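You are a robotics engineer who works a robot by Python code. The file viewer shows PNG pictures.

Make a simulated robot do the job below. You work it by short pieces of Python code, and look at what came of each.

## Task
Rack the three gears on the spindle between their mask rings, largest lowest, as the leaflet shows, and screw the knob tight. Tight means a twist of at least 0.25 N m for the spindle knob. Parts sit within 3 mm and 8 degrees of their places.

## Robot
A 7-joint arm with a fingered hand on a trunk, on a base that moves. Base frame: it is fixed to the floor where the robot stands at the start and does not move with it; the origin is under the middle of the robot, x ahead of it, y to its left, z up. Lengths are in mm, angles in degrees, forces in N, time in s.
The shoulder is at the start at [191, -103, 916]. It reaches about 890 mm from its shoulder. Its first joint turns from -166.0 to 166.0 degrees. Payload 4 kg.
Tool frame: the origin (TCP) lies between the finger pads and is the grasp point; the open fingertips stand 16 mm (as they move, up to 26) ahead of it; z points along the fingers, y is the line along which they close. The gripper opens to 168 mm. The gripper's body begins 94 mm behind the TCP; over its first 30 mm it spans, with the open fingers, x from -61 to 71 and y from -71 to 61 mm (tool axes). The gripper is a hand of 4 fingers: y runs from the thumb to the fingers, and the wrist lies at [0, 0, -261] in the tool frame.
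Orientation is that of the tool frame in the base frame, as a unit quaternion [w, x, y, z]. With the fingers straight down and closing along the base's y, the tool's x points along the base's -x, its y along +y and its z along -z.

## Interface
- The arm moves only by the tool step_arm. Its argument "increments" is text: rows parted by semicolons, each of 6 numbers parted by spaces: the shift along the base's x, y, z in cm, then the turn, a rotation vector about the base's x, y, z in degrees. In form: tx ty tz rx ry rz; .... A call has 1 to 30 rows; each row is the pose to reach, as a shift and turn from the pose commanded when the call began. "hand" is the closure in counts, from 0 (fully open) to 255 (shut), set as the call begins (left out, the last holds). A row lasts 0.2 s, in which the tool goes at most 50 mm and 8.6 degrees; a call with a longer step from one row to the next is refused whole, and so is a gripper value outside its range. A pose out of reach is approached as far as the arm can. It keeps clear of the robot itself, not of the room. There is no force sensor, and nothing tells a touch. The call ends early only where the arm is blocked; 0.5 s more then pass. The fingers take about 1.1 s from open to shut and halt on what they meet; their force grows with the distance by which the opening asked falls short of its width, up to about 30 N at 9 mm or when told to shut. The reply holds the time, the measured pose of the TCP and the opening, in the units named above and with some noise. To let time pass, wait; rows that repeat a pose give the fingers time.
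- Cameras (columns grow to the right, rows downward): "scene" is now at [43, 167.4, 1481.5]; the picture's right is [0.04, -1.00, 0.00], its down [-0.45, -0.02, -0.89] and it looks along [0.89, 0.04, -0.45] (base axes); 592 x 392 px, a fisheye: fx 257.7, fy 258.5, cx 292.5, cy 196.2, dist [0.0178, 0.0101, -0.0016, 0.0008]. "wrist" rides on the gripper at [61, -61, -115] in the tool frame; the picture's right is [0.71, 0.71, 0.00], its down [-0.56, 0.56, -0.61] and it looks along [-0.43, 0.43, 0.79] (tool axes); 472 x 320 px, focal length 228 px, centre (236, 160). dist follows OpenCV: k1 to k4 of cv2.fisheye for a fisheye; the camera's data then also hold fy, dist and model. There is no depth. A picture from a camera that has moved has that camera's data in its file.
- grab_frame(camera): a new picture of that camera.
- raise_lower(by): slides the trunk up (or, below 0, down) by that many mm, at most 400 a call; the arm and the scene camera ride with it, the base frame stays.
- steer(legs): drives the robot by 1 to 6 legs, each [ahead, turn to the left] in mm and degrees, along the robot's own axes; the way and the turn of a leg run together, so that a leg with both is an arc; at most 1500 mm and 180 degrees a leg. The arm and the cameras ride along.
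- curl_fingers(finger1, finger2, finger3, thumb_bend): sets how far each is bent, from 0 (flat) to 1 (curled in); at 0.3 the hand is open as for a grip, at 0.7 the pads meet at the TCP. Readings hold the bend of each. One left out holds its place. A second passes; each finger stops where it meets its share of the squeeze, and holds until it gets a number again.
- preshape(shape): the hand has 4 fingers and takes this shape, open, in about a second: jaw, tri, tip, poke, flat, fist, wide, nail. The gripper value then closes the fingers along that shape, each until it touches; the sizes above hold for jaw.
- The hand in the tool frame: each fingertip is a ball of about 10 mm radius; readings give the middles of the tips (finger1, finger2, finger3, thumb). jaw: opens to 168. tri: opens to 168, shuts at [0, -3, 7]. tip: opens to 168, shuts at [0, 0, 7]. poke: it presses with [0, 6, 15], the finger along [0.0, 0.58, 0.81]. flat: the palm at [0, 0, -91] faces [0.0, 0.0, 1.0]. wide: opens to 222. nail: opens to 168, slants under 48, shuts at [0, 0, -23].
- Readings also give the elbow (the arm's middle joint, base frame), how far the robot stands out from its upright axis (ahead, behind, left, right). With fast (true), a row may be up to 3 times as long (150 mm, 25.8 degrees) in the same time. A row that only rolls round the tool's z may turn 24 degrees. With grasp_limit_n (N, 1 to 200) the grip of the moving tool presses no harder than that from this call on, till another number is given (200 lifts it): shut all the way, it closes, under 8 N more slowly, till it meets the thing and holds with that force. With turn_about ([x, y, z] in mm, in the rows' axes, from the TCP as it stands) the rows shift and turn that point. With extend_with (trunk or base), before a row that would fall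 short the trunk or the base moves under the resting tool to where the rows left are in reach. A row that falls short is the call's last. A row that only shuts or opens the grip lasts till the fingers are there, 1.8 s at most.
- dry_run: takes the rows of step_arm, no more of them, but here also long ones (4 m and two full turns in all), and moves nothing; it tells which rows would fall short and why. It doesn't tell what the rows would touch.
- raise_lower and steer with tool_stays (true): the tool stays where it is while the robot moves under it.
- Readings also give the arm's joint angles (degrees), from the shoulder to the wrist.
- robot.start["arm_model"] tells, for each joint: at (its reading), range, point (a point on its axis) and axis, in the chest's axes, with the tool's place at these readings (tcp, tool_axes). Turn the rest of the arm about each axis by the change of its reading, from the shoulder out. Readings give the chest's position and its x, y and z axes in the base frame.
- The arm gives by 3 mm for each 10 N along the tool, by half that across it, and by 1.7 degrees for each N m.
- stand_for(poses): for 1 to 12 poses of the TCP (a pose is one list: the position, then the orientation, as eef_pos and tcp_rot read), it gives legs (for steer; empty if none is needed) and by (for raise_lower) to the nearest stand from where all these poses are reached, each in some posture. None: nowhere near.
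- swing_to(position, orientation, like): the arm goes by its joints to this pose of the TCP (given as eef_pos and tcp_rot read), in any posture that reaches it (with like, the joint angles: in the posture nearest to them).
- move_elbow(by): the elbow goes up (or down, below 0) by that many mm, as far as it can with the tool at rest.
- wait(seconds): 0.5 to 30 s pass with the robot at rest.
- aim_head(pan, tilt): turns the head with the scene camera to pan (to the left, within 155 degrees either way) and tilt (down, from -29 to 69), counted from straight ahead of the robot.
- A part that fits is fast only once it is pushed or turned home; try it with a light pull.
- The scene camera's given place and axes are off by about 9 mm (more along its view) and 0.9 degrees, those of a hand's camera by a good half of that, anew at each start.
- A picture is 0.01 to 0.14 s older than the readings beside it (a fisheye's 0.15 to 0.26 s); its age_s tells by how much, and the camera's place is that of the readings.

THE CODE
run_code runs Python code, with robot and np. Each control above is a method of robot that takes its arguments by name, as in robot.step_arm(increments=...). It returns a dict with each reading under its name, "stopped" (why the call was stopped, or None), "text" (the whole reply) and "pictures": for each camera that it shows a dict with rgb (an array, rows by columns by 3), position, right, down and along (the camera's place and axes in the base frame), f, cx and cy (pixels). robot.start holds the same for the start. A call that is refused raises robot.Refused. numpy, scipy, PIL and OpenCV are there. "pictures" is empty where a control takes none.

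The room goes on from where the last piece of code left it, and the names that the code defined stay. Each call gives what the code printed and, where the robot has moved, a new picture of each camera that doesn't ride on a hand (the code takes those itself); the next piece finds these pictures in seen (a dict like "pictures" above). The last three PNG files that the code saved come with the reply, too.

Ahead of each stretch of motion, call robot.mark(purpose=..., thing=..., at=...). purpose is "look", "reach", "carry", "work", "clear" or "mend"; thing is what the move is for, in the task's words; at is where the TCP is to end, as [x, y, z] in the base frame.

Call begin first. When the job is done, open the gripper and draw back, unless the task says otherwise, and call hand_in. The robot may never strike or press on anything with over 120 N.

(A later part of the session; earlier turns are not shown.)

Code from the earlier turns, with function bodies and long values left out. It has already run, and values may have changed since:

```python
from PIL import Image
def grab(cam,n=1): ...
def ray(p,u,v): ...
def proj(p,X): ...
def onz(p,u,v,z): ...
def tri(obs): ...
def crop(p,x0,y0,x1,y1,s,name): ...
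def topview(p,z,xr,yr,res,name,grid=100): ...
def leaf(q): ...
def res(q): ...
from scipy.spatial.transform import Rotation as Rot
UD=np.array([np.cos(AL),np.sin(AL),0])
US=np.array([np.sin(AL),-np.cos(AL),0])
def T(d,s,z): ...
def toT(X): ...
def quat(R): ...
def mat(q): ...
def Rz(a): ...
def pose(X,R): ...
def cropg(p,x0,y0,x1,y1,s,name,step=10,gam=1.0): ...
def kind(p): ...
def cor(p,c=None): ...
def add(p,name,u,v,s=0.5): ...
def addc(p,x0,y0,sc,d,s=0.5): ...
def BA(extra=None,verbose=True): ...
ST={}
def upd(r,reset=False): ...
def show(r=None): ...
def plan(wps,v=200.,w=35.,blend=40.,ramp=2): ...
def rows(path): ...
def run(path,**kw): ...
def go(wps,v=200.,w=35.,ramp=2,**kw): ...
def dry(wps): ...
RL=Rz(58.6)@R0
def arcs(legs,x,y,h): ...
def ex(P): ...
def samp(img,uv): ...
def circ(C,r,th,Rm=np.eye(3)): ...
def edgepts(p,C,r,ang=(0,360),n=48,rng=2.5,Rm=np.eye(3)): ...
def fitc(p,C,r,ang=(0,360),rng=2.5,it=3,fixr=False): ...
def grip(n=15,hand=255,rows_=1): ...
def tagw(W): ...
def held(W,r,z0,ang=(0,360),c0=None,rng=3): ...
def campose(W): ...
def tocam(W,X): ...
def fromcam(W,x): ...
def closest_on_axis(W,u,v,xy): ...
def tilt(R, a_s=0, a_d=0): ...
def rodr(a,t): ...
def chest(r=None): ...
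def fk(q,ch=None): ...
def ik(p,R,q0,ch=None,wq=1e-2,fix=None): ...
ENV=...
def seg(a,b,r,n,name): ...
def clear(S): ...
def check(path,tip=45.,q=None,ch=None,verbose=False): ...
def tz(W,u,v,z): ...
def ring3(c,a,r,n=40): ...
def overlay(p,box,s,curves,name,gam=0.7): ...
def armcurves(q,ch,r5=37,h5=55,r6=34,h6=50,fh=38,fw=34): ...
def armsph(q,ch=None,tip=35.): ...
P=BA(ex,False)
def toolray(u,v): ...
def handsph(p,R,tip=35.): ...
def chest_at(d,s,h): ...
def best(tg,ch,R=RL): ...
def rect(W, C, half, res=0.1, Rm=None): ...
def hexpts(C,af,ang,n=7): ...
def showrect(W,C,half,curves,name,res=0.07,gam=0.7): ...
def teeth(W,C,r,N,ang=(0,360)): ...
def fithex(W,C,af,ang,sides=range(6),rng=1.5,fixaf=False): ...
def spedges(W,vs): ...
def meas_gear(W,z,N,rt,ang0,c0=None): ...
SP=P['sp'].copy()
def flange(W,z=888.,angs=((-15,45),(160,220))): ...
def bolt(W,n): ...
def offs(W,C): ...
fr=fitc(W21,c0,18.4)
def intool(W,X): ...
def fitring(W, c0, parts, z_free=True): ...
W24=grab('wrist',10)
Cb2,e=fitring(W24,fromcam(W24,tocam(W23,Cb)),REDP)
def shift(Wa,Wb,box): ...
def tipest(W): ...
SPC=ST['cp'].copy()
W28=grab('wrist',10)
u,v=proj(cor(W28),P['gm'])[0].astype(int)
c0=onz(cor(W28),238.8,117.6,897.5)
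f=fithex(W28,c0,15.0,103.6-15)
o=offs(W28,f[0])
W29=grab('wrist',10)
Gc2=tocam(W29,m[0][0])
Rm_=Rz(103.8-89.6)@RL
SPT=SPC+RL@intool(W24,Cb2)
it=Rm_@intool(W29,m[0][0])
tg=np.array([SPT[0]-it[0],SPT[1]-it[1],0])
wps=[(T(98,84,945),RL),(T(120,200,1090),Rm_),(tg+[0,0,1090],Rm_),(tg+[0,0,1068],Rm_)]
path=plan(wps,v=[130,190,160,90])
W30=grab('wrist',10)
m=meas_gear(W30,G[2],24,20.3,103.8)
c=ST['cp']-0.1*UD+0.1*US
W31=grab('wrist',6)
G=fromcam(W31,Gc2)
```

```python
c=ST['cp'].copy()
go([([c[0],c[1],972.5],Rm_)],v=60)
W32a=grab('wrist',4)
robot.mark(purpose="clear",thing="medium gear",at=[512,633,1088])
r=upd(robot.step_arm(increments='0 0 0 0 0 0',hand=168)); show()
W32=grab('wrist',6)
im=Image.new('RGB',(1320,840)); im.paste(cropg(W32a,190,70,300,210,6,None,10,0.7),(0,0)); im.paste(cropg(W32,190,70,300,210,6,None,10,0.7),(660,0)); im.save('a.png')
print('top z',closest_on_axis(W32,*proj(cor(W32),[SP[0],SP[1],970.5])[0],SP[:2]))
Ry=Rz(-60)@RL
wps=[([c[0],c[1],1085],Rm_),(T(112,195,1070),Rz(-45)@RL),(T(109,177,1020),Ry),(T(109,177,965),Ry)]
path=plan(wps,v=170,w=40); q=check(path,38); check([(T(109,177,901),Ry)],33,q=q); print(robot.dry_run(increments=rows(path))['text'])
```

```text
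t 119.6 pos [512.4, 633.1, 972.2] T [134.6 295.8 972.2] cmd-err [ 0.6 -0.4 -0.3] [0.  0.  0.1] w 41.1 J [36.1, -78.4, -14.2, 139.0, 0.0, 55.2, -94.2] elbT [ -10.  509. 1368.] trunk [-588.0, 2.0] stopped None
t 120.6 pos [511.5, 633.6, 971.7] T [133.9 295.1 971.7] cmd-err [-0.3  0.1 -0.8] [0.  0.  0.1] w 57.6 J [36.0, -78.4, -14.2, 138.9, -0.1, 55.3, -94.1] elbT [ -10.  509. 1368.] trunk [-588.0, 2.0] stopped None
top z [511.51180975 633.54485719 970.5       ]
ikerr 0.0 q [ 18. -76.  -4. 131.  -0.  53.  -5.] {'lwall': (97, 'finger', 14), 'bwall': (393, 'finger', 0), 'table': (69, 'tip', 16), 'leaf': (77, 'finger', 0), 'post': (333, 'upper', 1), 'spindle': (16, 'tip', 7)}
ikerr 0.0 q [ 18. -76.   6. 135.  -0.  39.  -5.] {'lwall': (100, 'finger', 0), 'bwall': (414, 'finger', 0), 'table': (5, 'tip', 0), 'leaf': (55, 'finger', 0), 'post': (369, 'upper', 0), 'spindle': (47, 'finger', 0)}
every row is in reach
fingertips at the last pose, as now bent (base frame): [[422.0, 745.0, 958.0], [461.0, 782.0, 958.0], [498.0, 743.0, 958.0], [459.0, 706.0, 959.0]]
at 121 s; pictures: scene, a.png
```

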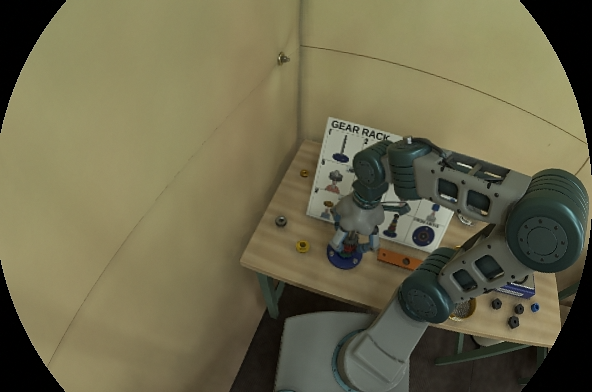

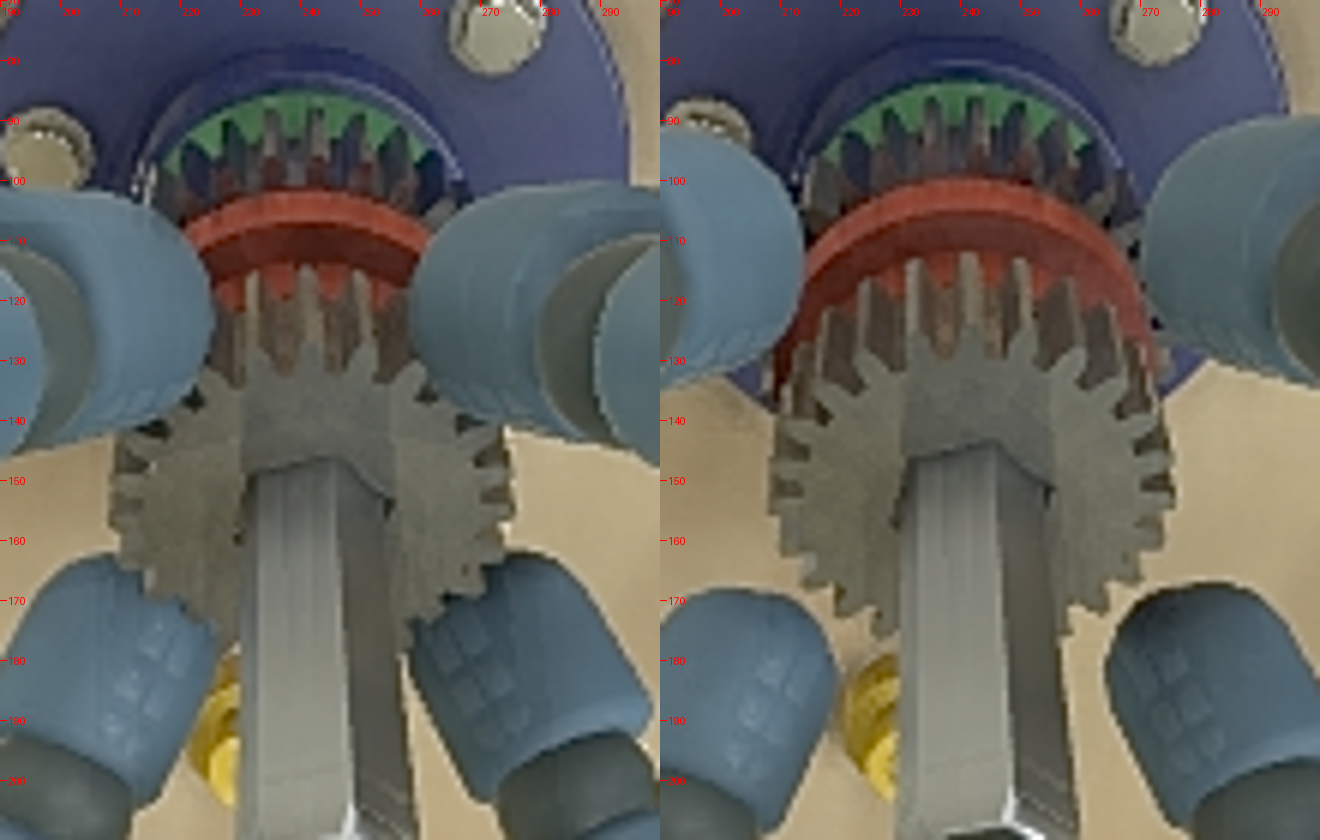

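```python
robot.mark(purpose="reach",thing="yellow mask ring",at=T(109,177,902).round().tolist())
run(path)
W33=grab('wrist',10)
cropg(W33,0,0,472,320,3,'a.png',20)
u,v=proj(cor(W33),P['yel'])[0].astype(int)
cropg(W33,u-40,v-42,u+40,v+38,12,'b.png',10,0.9)
c0=P['yel'].copy(); c0[2]=897.3
fr=fitc(W33,c0,8.8,rng=3); print(fr,toT(fr[0]),fitc(W33,fr[0],13,(-30,120)),fitc(W33,fr[0]-[0,0,8.5],17.5,(130,330)))
```

```text
Traceback (most recent call last):
  File "code64", line 3, in <module>
    run(path)
    ~~~^^^^^^
  File "code12", line 36, in run
    r=robot.step_arm(increments=rows(seg),**kw)
Refused: row 12 steps farther than a row can; nothing moved
at 121 s; pictures: scene
```

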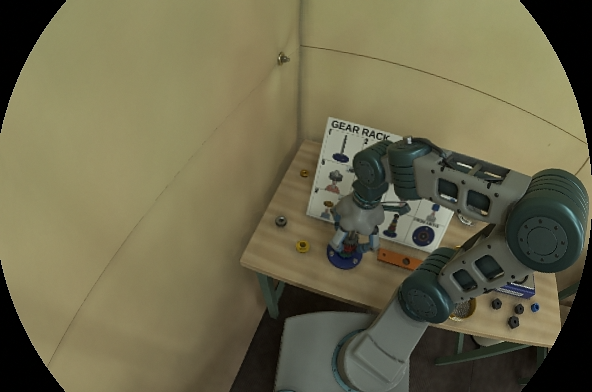

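```python
def plan(wps,v=200.,w=35.,ramp=2):
    Ps=[ST['cp']]+[np.array(p,float) for p,_ in wps]; Rs=[ST['cR']]
    for _,R in wps: Rs.append(Rs[-1] if R is None else R)
    Vs=[np.degrees(Rot.from_matrix(R@Rs[0].T).as_rotvec()) for R in Rs]
    Y=[np.concatenate([p,r]) for p,r in zip(Ps,Vs)]
    vs=v if np.iterable(v) else [v]*len(wps)
    dt=0.01; xs=[Y[0]]
    for i in range(len(wps)):
        D=Y[i+1]-Y[i]; n=max(2,int(np.ceil(max(np.linalg.norm(D[:3])/vs[i],np.linalg.norm(D[3:])/w)/dt)))
        xs+=[Y[i]+D*k/n for k in range(1,n+1)]
    xs=np.array(xs); m=int(ramp*0.2/dt); xs=np.concatenate([np.repeat(xs[:1],m,0),xs,np.repeat(xs[-1:],m,0)])
    k=np.ones(m+1)/(m+1); xs=np.stack([np.convolve(xs[:,j],k,'valid') for j in range(6)],1)
    N=max(1,int(np.ceil((len(xs)-1)/20))); out=[]
    for j in range(1,N+1):
        x=xs[int(round(j*(len(xs)-1)/N))]; out.append((x[:3],Rot.from_rotvec(np.radians(x[3:])).as_matrix()@Rs[0]))
    out[-1]=(Ps[-1],Rs[-1]); return out
path=plan(wps,v=170,w=38); check(path,38)
run(path)
W33=grab('wrist',10)
cropg(W33,0,0,472,320,3,'a.png',20)
u,v=proj(cor(W33),P['yel'])[0].astype(int)
cropg(W33,u-40,v-42,u+40,v+38,12,'b.png',10,0.9)
c0=P['yel'].copy(); c0[2]=897.3
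fr=fitc(W33,c0,8.8,rng=3); print(fr,toT(fr[0]),fitc(W33,fr[0],13,(-30,120)),fitc(W33,fr[0]-[0,0,8.5],17.5,(130,330)))
```

```text
ikerr 0.0 q [ 18. -76.  -4. 131.  -0.  53.  -5.] {'lwall': (97, 'finger', 14), 'bwall': (393, 'finger', 0), 'table': (69, 'tip', 16), 'leaf': (78, 'finger', 0), 'post': (333, 'upper', 1), 'spindle': (16, 'tip', 7)}
t 124.5 pos [458.9, 743.4, 963.5] T [108.5 176.1 963.5] cmd-err [-0.7  0.8 -1.5] [0.  0.1 0. ] w 57.6 J [20.0, -77.4, -2.6, 129.3, -0.3, 53.3, -4.5] elbT [  26.  413. 1367.] trunk [-588.0, 2.0] stopped None
(array([458.73336702, 741.63648283, 897.3       ]), np.float64(8.602365424601576), np.float64(0.17878213607573645), array([238.94778395, 113.03669743])) [107.96774141 177.73478558 897.3       ] (array([459.31100409, 742.05256692, 897.3       ]), np.float64(13.276283948786714), np.float64(0.2762325517869755), array([238.83928957, 113.75688956])) (array([458.91962965, 741.8100097 , 888.8       ]), np.float64(18.824936796469853), np.float64(0.09742553072826432), array([238.83928167, 109.2073907 ]))
at 125 s; pictures: scene, a.png, b.png
```

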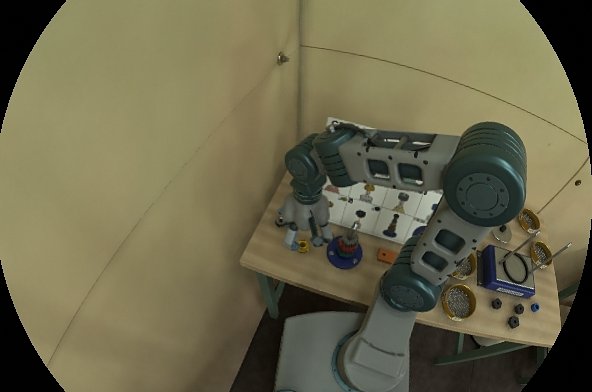

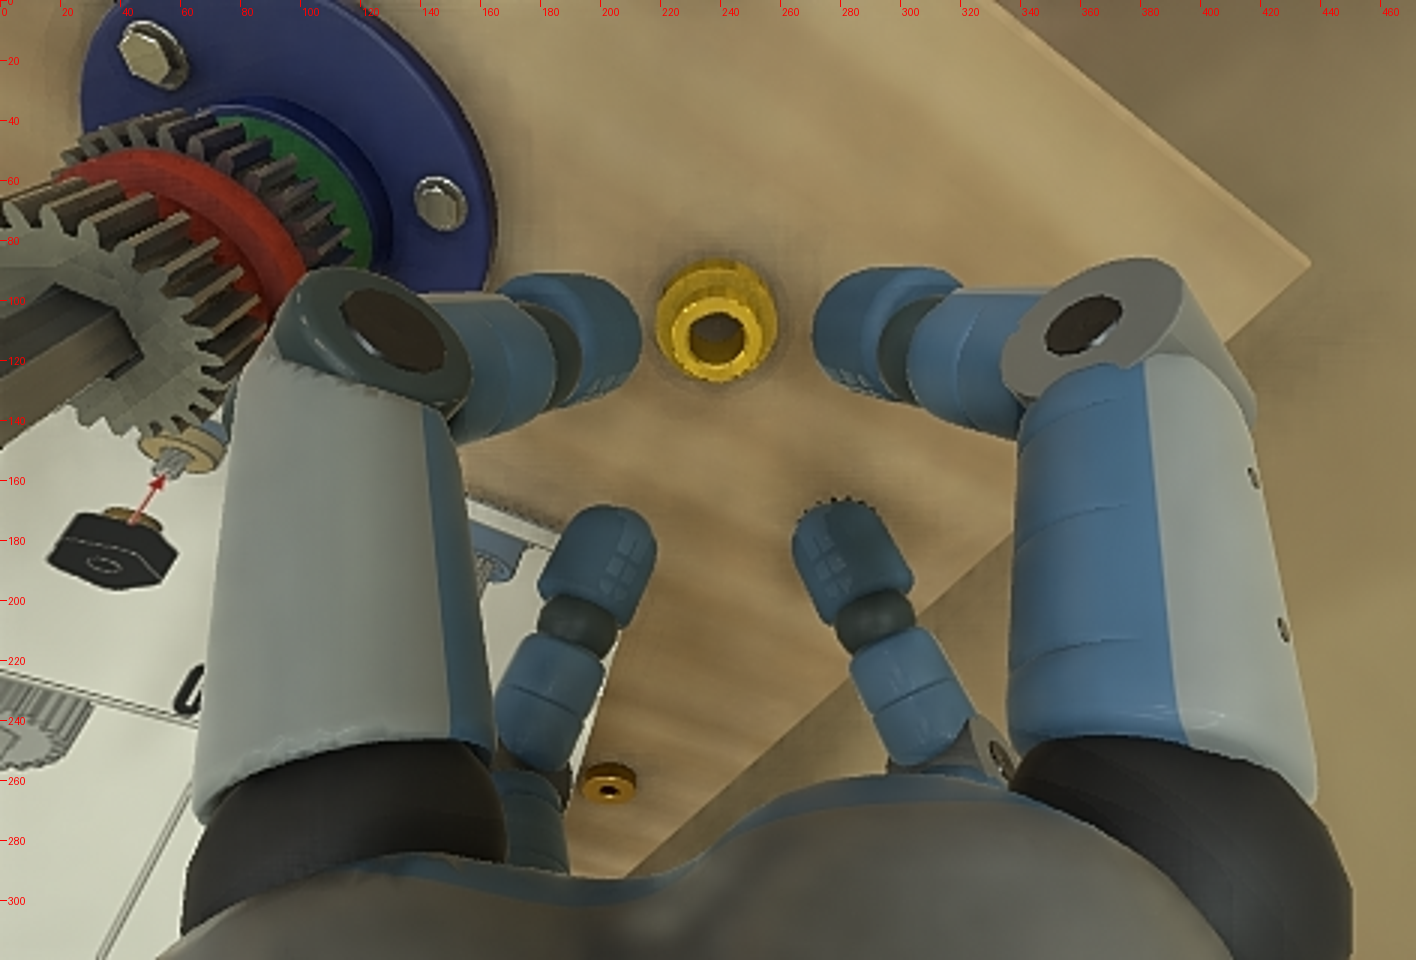

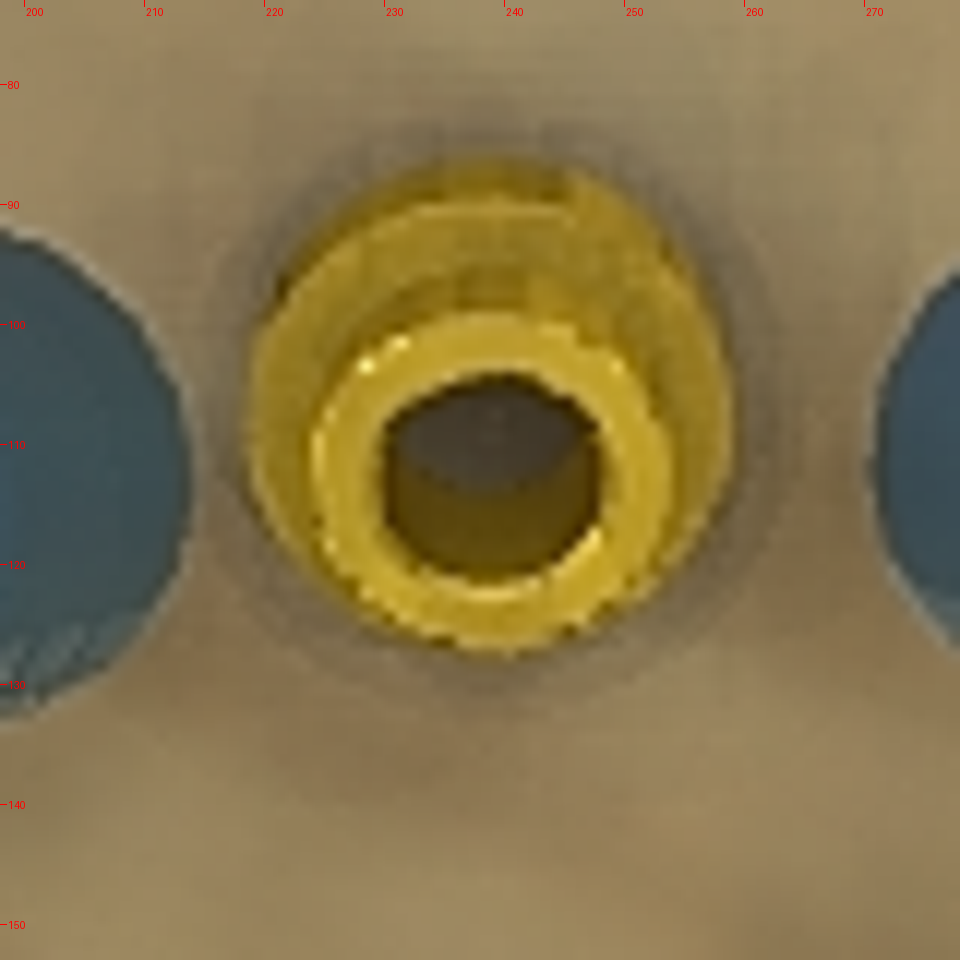

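```python
o=offs(W33,(fr[0]+[0.2,0.2,0])); print(o)
c=ST['cp']+o[0]*UD+o[1]*US
go([([c[0],c[1],925],Ry),([c[0],c[1],901.5],Ry)],v=[100,60],hand=178)
grip(10)
W34=grab('wrist',6)
robot.mark(purpose="carry",thing="yellow mask ring",at=[512,633,993])
r=go([([c[0],c[1],920],Ry)],v=40); print(r['fingertips'])
W35=grab('wrist',10)
im=Image.new('RGB',(1440,800)); im.paste(cropg(W34,197,100,287,200,8,None,10,0.8),(0,0)); im.paste(cropg(W35,197,100,287,200,8,None,10,0.8),(720,0)); im.save('a.png')
```

```text
[  1.55462647   1.40653692 -66.43099667]
t 126.3 pos [461.4, 743.8, 902.5] T [111.1 176.3 902.5] cmd-err [-0.   2.2  1. ] [0.  0.1 0. ] w 51.2 J [19.5, -76.4, 6.3, 134.2, -0.3, 39.5, -5.1] elbT [  34.  371. 1359.] trunk [-588.0, 2.0] stopped None
t 127.9 pos [462.2, 743.5, 902.8] T [111.8 176.7 902.8] cmd-err [0.8 1.9 1.3] [0.1 0.1 0. ] w 27.7 J [19.5, -76.4, 6.2, 134.1, -0.3, 39.7, -5.1] elbT [  40.  375. 1363.] trunk [-588.0, 2.0] stopped None
[[20.5, 0.2, 6.1], [0.3, 20.5, 4.5], [-21.2, 0.0, 5.8], [0.1, -22.5, 6.3]] [0.65, 0.65, 0.65, 0.63]
t 129.2 pos [461.8, 743.7, 919.5] T [111.4 176.5 919.5] cmd-err [ 0.4  2.1 -0.5] [0.  0.1 0. ] w 27.3 J [19.6, -76.4, 3.2, 133.2, -0.3, 43.5, -5.2] elbT [  36.  383. 1364.] trunk [-588.0, 2.0] stopped None
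[[19.0, -0.2, 5.1], [-0.3, 18.4, 5.0], [-19.0, -0.4, 5.6], [0.2, -21.1, 4.9]]
at 129 s; pictures: scene, a.png
```

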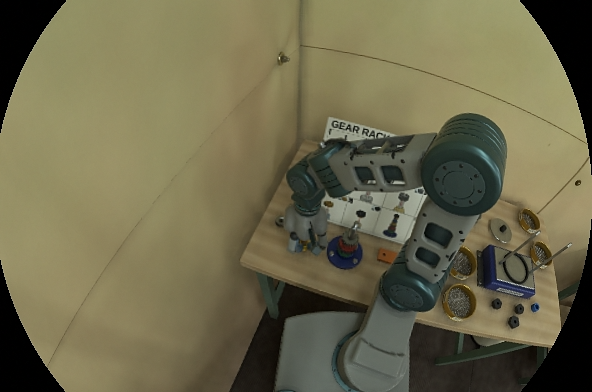

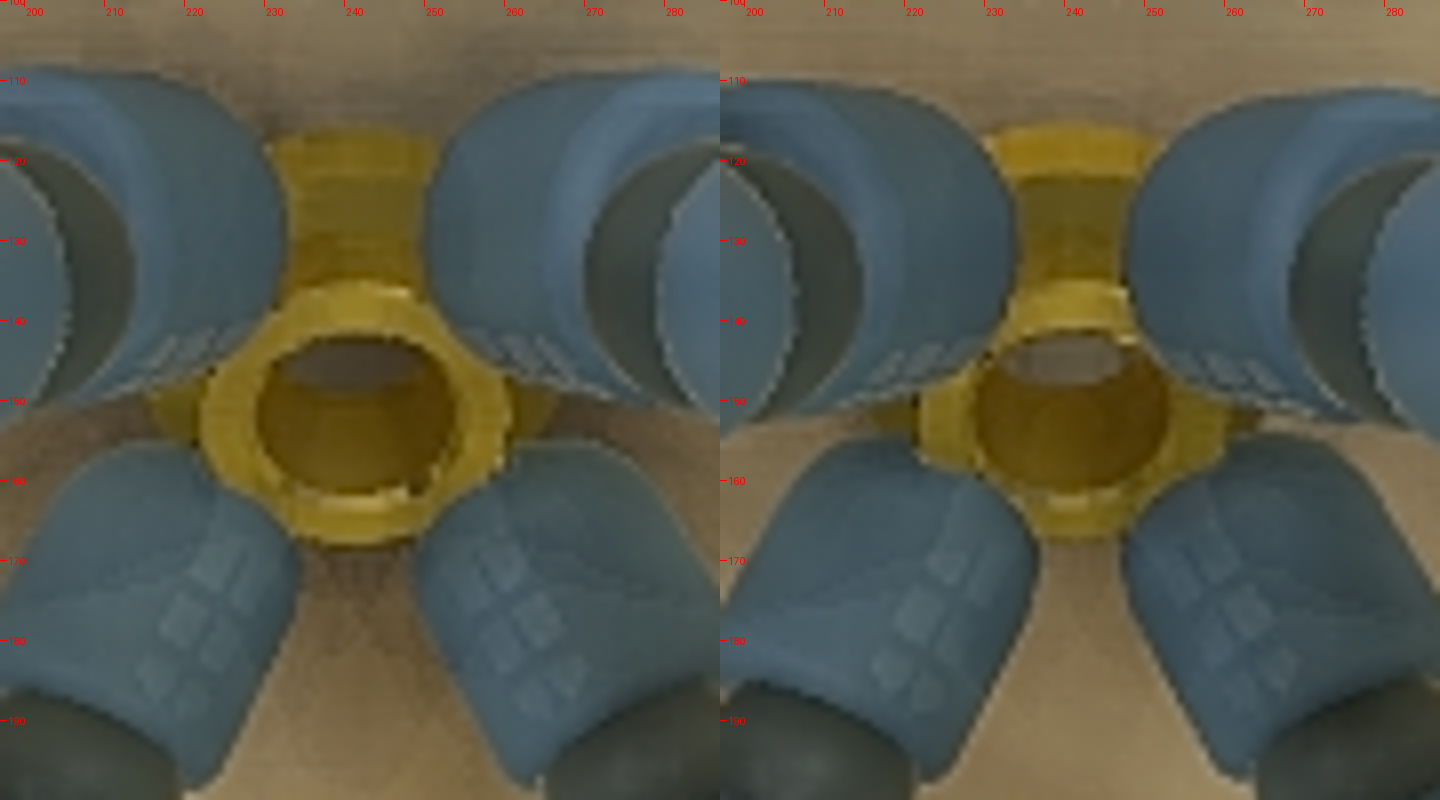

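```python
zt=ST['p'][2]-5.8
fy=fitc(W35,onz(cor(W35),240.7,151.6,zt),8.6,rng=1.5); print(fy,intool(W35,fy[0]))
# depth from the table-standing picture: the ring has not moved in the hand since
Cy0=fitc(W34,onz(cor(W34),241.5,151.9,897.3),8.6,rng=1.5)[0]; print(intool(W34,Cy0))
Yc=tocam(W35,fy[0]); ity=intool(W35,fy[0])
it=RL@ity; tg=np.array([SPT[0]-it[0],SPT[1]-it[1],0])
wps=[(T(109,177,1030),Rz(-50)@RL),(T(116,210,1092),Rz(-25)@RL),(tg+[0,0,1092],RL),(tg+[0,0,1072],RL)]
path=plan(wps,v=[150,150,150,90]); check(path,20)
run(path)
W36=grab('wrist',10)
G=fromcam(W36,Yc); fy=fitc(W36,G,8.6,rng=1.5); print(toT(G),toT(fy[0]),fy[1],tipest(W36))
cropg(W36,170,20,320,200,6,'a.png',10,0.7)
```

```text
(array([460.15962043, 741.84858105, 913.7       ]), np.float64(8.675276174278103), np.float64(0.1410629971639903), array([240.78391646, 151.64527712])) [-1.03464062 -0.60703615  6.52480861]
[-0.85678937 -0.04151262  6.3960162 ]
ikerr 0.0 q [ 36. -79. -21. 124.  -0.  77. -79.] {'lwall': (107, 'finger', 3), 'bwall': (413, 'finger', 10), 'table': (30, 'tip', 0), 'leaf': (72, 'finger', 0), 'post': (333, 'upper', 12), 'spindle': (12, 'tip', 14)}
t 132.6 pos [512.9, 635.4, 1072.7] T [ 135.6  293.7 1072.7] cmd-err [2.2 1.4 0.7] [ 0.1 -0.1 -0. ] w 27.3 J [34.3, -76.7, -22.1, 124.5, 0.4, 77.5, -79.9] elbT [ -31.  529. 1359.] trunk [-588.0, 2.0] stopped None
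code45:11: RuntimeWarning: divide by zero encountered in divide
  a=W['rgbf'][v-R:v+R+1,u-R:u+R+1]; m=np.clip(((a[...,0]+a[...,1])/2/a[...,2]-0.72)/0.2,0,1)
[ 134.46945692  294.94165971 1067.09230749] [ 134.56760794  294.94489556 1067.09230749] 8.574717724779813 (array([134.36974698, 294.56334591]), array([-0.24, -0.07]))
at 133 s; pictures: scene, a.png
```

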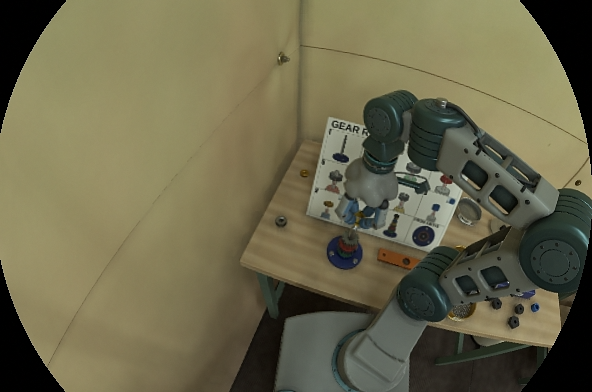

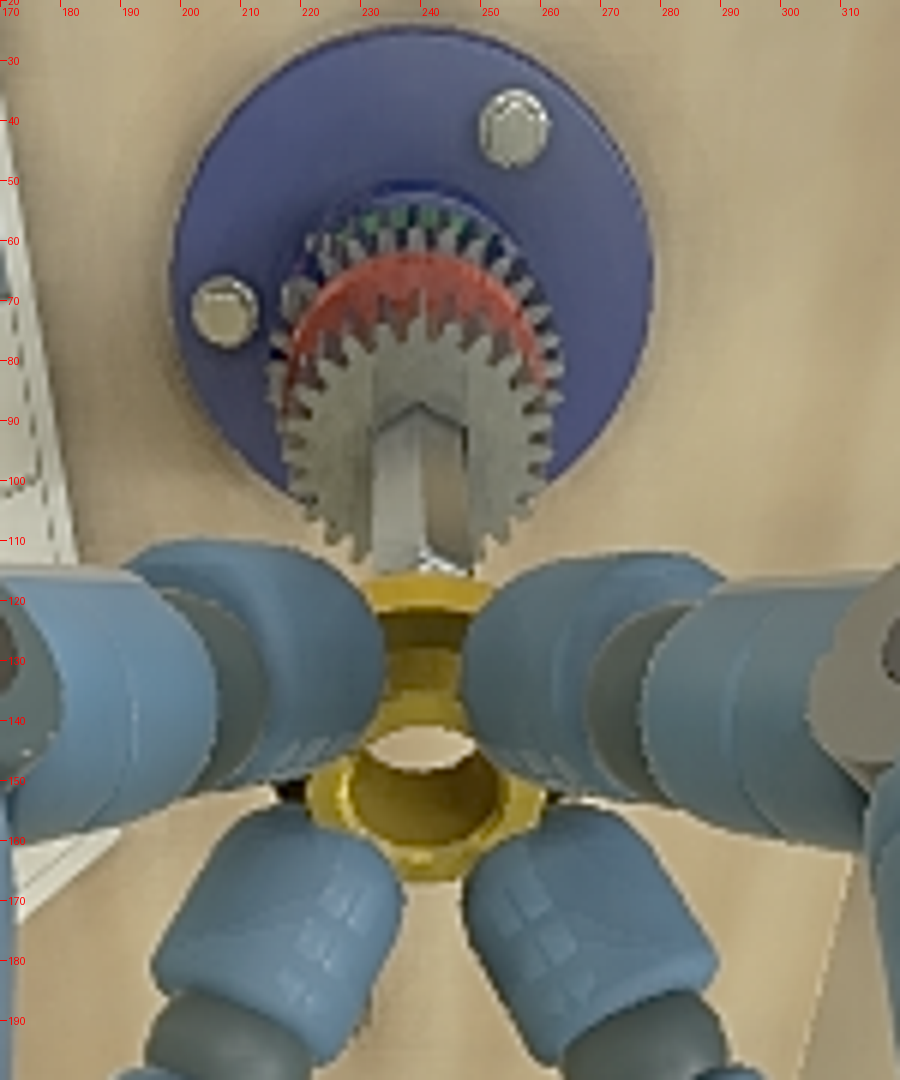

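```python
c=ST['cp']-0.15*UD-0.35*US
go([([c[0],c[1],1066],RL),([c[0],c[1],1034],RL),([c[0],c[1],994],RL)],v=[30,30,55])
W37=grab('wrist',6); print(ST['r']['fingertips'])
cropg(W37,180,70,310,210,7,'a.png',10,0.7)
```

```text
t 135.7 pos [510.8, 635.3, 995.0] T [133.6 293.3 995. ] cmd-err [0.3 1.  1. ] [ 0.1 -0.1 -0.2] w 27.4 J [34.2, -76.9, -17.7, 137.1, 0.2, 60.5, -79.5] elbT [ -19.  512. 1366.] trunk [-588.0, 2.0] stopped None
[[18.1, -0.9, 4.8], [-0.3, 18.4, 5.0], [-18.1, 0.3, 4.8], [0.2, -21.1, 4.9]]
at 136 s; pictures: scene, a.png
```

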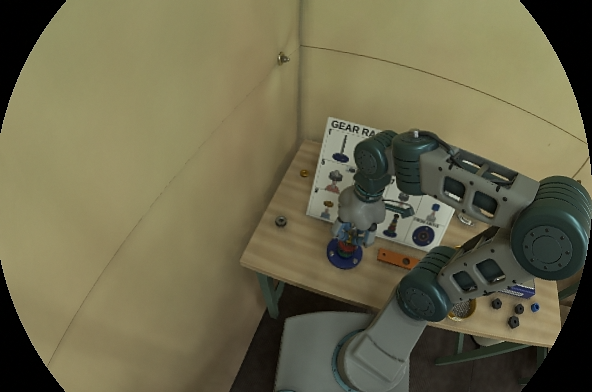

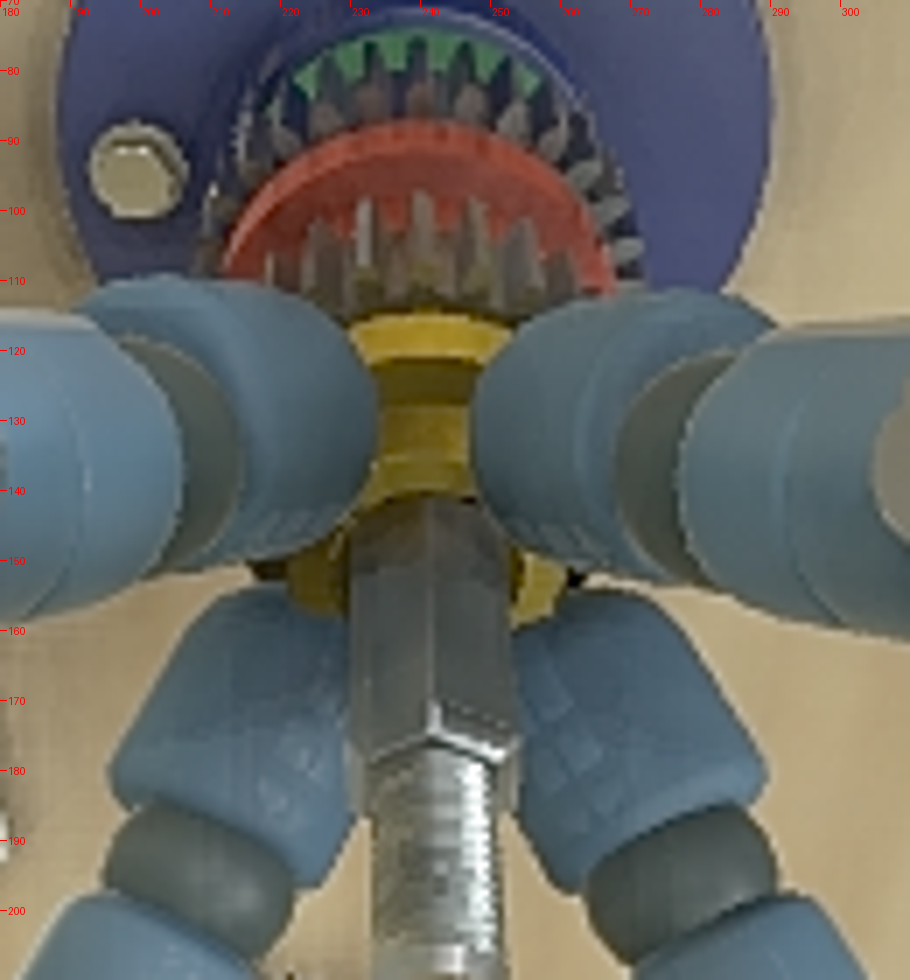

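```python
robot.mark(purpose="clear",thing="yellow mask ring",at=[511,634,1085])
r=upd(robot.step_arm(increments='0 0 0 0 0 0',hand=174)); show()
W38=grab('wrist',6)
cropg(W38,180,70,310,210,6,'c.png',10,0.7)
c=ST['cp'].copy()
robot.mark(purpose="reach",thing="small gear",at=T(164,90,899).round().tolist())
wps=[([c[0],c[1],1088],RL),(T(150,170,1070),RL),(T(163,92,962),RL)]
path=plan(wps,v=185); check(path,37); run(path)
W39=grab('wrist',10)
cropg(W39,0,0,472,320,3,'a.png',20)
u,v=proj(cor(W39),P['gs'])[0].astype(int)
cropg(W39,u-40,v-42,u+40,v+38,12,'b.png',10,0.7)
```

```text
t 136.9 pos [510.8, 635.3, 995.1] T [133.6 293.3 995.1] cmd-err [0.3 1.  1.1] [ 0.1 -0.1 -0.2] w 53.7 J [34.2, -76.9, -17.7, 137.0, 0.2, 60.5, -79.4] elbT [ -19.  512. 1366.] trunk [-588.0, 2.0] stopped None
ikerr 0.0 q [ 14. -68.  14. 109.  -0.  57. -69.] {'lwall': (30, 'finger', 11), 'bwall': (375, 'finger', 11), 'table': (66, 'tip', 11), 'leaf': (53, 'finger', 11), 'post': (335, 'upper', 0), 'spindle': (18, 'tip', 0)}
t 139.8 pos [491.9, 838.4, 961.6] T [163.   91.5 961.6] cmd-err [-0.2  0.5 -0.4] [ 0.1 -0.1 -0.2] w 54.1 J [16.5, -70.4, 15.5, 107.3, 0.2, 57.2, -68.3] elbT [  59.  329. 1348.] trunk [-588.0, 2.0] stopped None
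at 140 s; pictures: scene, c.png, a.png, b.png
```

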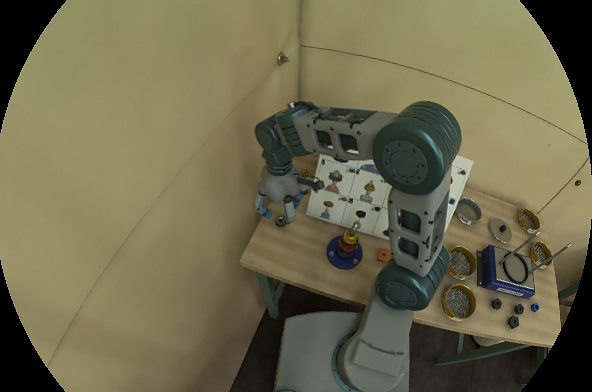

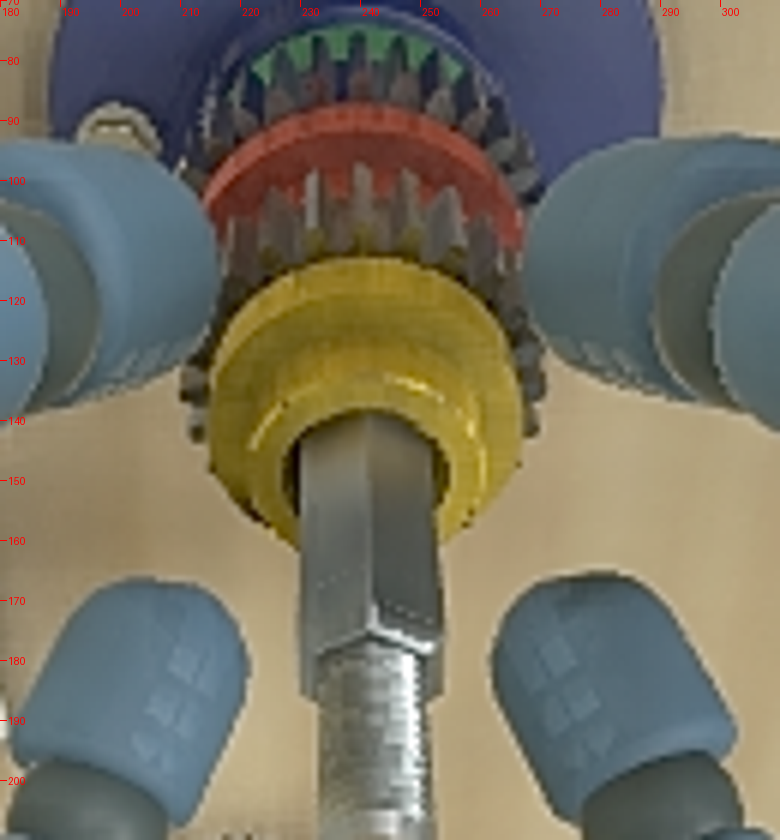

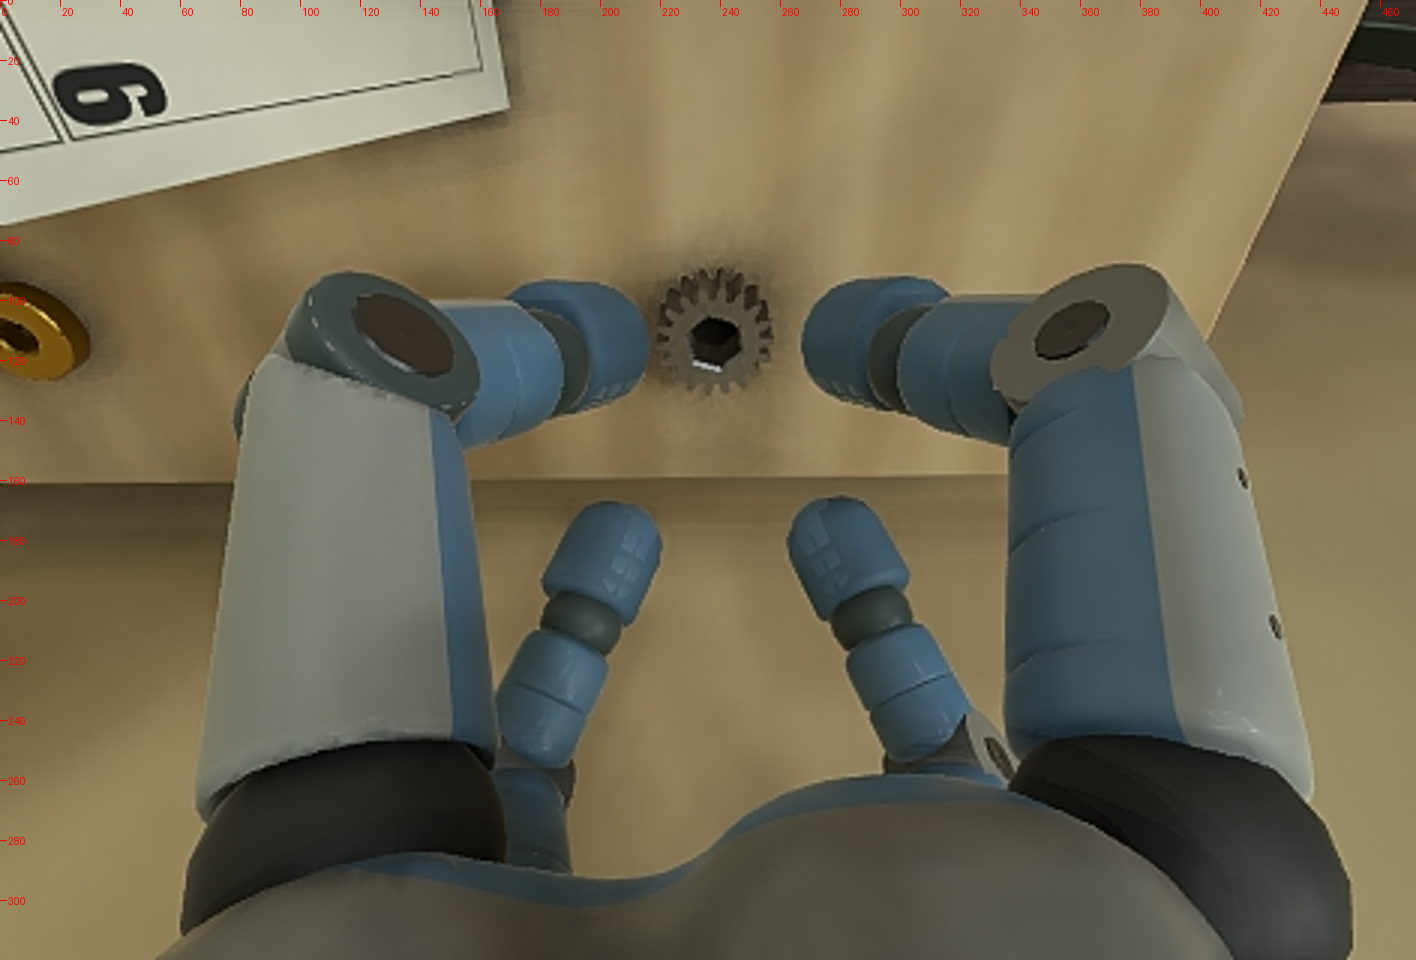

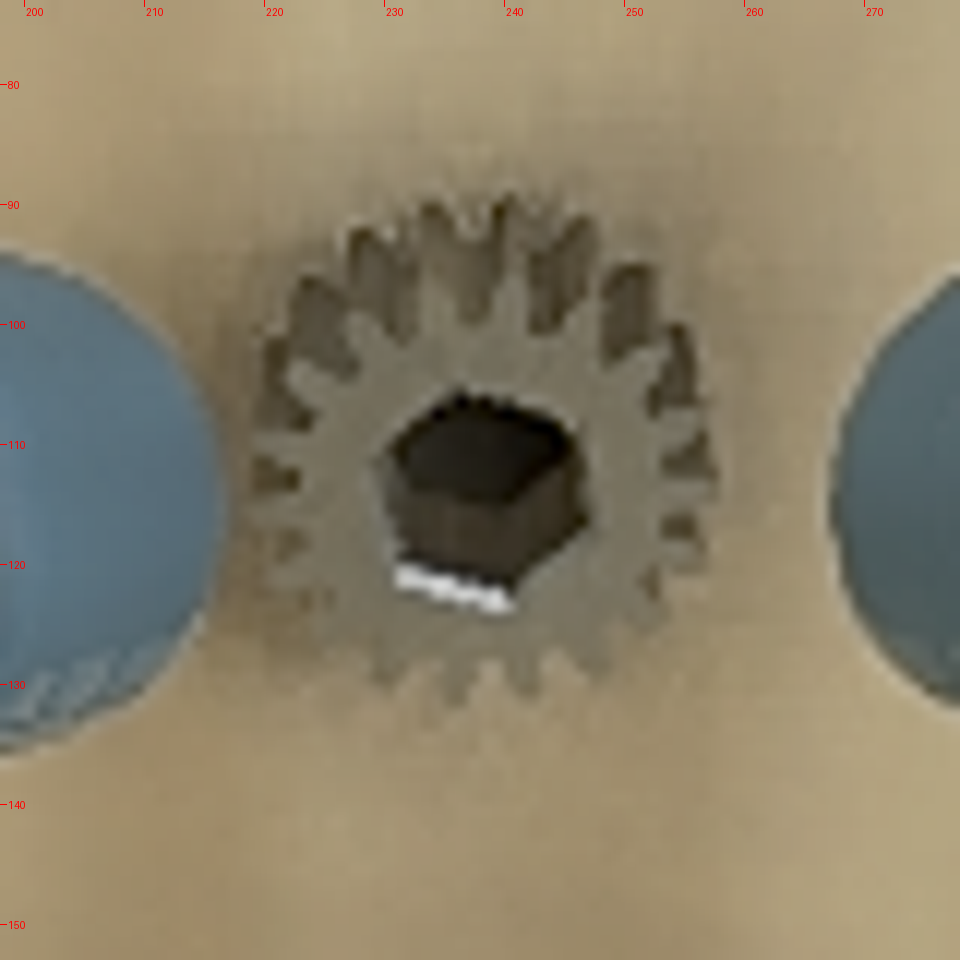

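```python
c0=onz(cor(W39),238.2,114.4,897.3)
f=fithex(W39,c0,15.0,103.6+13); print(f,toT(f[0]),[(N,np.round(teeth(W39,f[0],15.3,N),2)) for N in (17,18,19)])
ph=teeth(W39,f[0],15.3,18)[1]; ph+=np.round((f[2]-ph)/20)*20; print(ph)
Rs_=Rz(ph-103.8)@RL
o=offs(W39,f[0]); print(o)
c=ST['cp']+o[0]*UD+o[1]*US
wps=[([c[0],c[1],925],Rs_),([c[0],c[1],898.7],Rs_)]
check(plan(wps),35)
go(wps,v=[100,60],hand=176)
grip(12)
W40=grab('wrist',10)
cropg(W40,190,100,300,200,9,'a.png',10,0.7)
m=meas_gear(W40,897.3,18,15.3,ph); print(m,intool(W40,m[0][0]))
showrect(W40,m[0][0],25,[(hexpts(m[0][0],m[0][1],m[2]),'red'),(circ(m[0][0],17.4,np.linspace(0,6.3,60)),'red')],'b.png',res=0.06)
```

```text
(array([493.49365937, 839.56440347, 897.3       ]), np.float64(14.789912203935774), np.float64(114.99616685908025), np.float64(0.1346216791686179)) [164.78036813  90.72627445 897.3       ] [(17, array([4.62, 0.09])), (18, array([ 2.73, -4.14])), (19, array([0.47, 3.55]))]
115.8601571081362
[  2.98309624  -0.19840989 -63.84538928]
ikerr 0.0 q [ 18. -72.  23. 110.  -0.  46. -81.] {'lwall': (22, 'finger', 3), 'bwall': (364, 'finger', 3), 'table': (2, 'tip', 4), 'leaf': (18, 'finger', 4), 'post': (370, 'upper', 2), 'spindle': (92, 'cam', 1)}
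t 141.7 pos [495.7, 840.3, 900.8] T [167.1  90.5 900.8] cmd-err [0.8 1.5 2.1] [-0.2  0.   0.2] w 50.8 J [17.3, -70.8, 23.3, 110.1, 0.1, 46.7, -81.0] elbT [  73.  299. 1331.] trunk [-588.0, 2.0] stopped None
t 143.1 pos [495.5, 840.1, 900.4] T [166.9  90.7 900.4] cmd-err [0.6 1.3 1.7] [-0.2  0.   0.2] w 28.1 J [17.3, -70.8, 23.3, 110.1, 0.1, 46.7, -81.0] elbT [  73.  299. 1331.] trunk [-588.0, 2.0] stopped None
[[23.7, -0.1, 6.1], [-0.4, 26.1, 6.9], [-25.0, 0.4, 7.4], [0.0, -21.6, 7.4]] [0.63, 0.62, 0.63, 0.64]
((array([493.88708348, 839.68263768, 897.3       ]), np.float64(14.72350373341373), np.float64(113.0928906117294), np.float64(0.18881497900474997)), np.float64(3.9009416267698116), np.float64(115.23183501647932)) [-0.05936551  0.83291962  2.65485137]
at 143 s; pictures: scene, a.png, b.png
```

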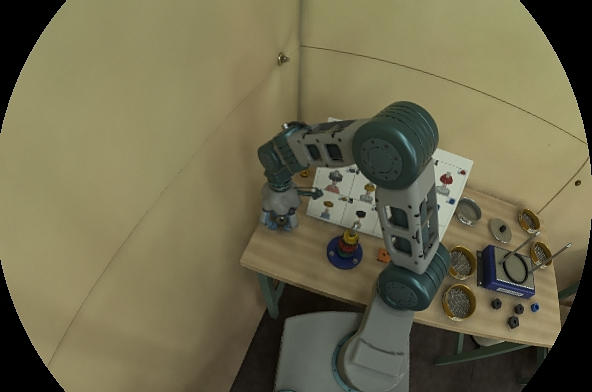

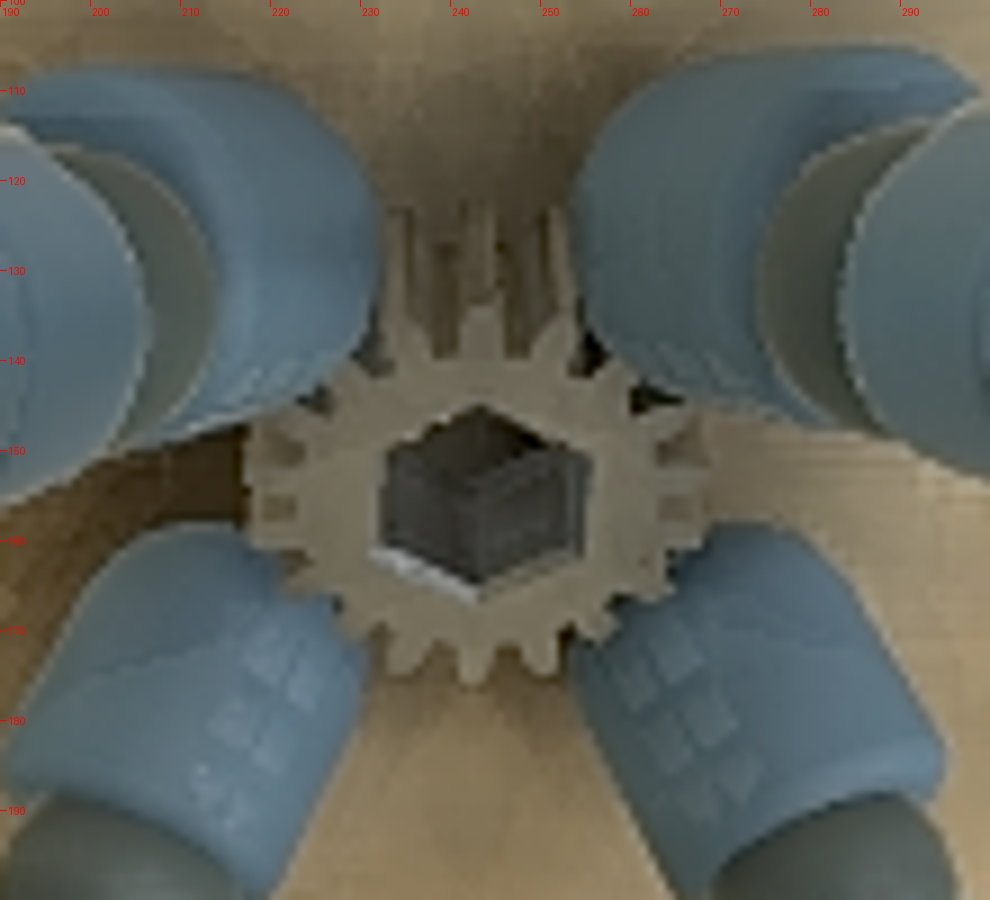

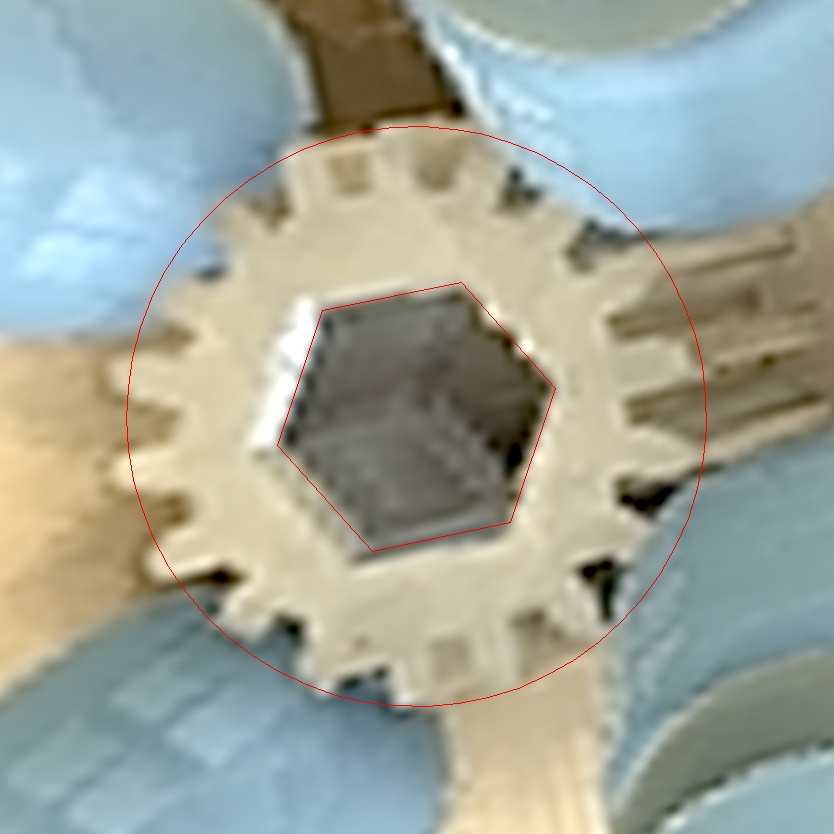

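```python
dv=np.array([np.cos(np.radians(115.5)),np.sin(np.radians(115.5)),0])
f=fithex(W40,m[0][0]+0.9*dv,16.3,115.3,rng=0.6,fixaf=True); print(f,toT(f[0]),intool(W40,f[0]),teeth(W40,f[0],15.3,18))
showrect(W40,f[0],25,[(hexpts(f[0],16.3,f[2]),'red'),(circ(f[0],17.4,np.linspace(0,6.3,60)),'red')],'b.png',res=0.06)
Gc3=tocam(W40,f[0]); it3=intool(W40,f[0])
robot.mark(purpose="carry",thing="small gear",at=[511,634,1007])
Rs2=Rz(103.8-115.2)@Rs_
it=Rs2@it3; tg=np.array([SPT[0]-it[0],SPT[1]-it[1],0])
wps=[(T(160,94,950),Rs_),(T(140,200,1090),Rs2),(tg+[0,0,1090],Rs2),(tg+[0,0,1069],Rs2)]
path=plan(wps,v=[130,190,160,90]); check(path,25)
run(path)
W41=grab('wrist',10)
G=fromcam(W41,Gc3); f=fithex(W41,G,16.3,103.8,rng=0.6,fixaf=True); print(toT(G),toT(f[0]),f[2],teeth(W41,f[0],15.3,18),tipest(W41))
cropg(W41,170,20,320,200,6,'a.png',10,0.7)
```

```text
(array([493.44470679, 840.63355934, 897.3       ]), np.float64(16.30282137745391), np.float64(115.24730013219461), np.float64(0.11723789891359093)) [164.9841917   89.67558582 897.3       ] [-0.81252047  1.56278701  2.65427369] (np.float64(5.418684483136961), np.float64(-4.345558236962034))
ikerr 0.0 q [ 37. -79. -21. 124.  -0.  76. -81.] {'lwall': (27, 'finger', 0), 'bwall': (370, 'finger', 0), 'table': (9, 'tip', 0), 'leaf': (26, 'finger', 0), 'post': (331, 'upper', 11), 'spindle': (13, 'tip', 12)}
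t 146.1 pos [510.8, 635.4, 1069.2] T [ 133.6  293.2 1069.2] cmd-err [-1.9  2.4  0.2] [ 0.1 -0.2 -0.2] w 28.0 J [34.5, -76.8, -22.0, 125.4, 0.3, 76.5, -80.6] elbT [ -29.  531. 1358.] trunk [-588.0, 2.0] stopped None
[ 133.42888787  293.71695114 1066.25810729] [ 133.02723952  293.43879996 1066.25810729] 105.13988114073568 (np.float64(3.092817153494871), np.float64(6.3740660506400895)) (array([133.94236667, 294.51673898]), array([-0.4 ,  0.03]))
at 146 s; pictures: scene, b.png, a.png
```

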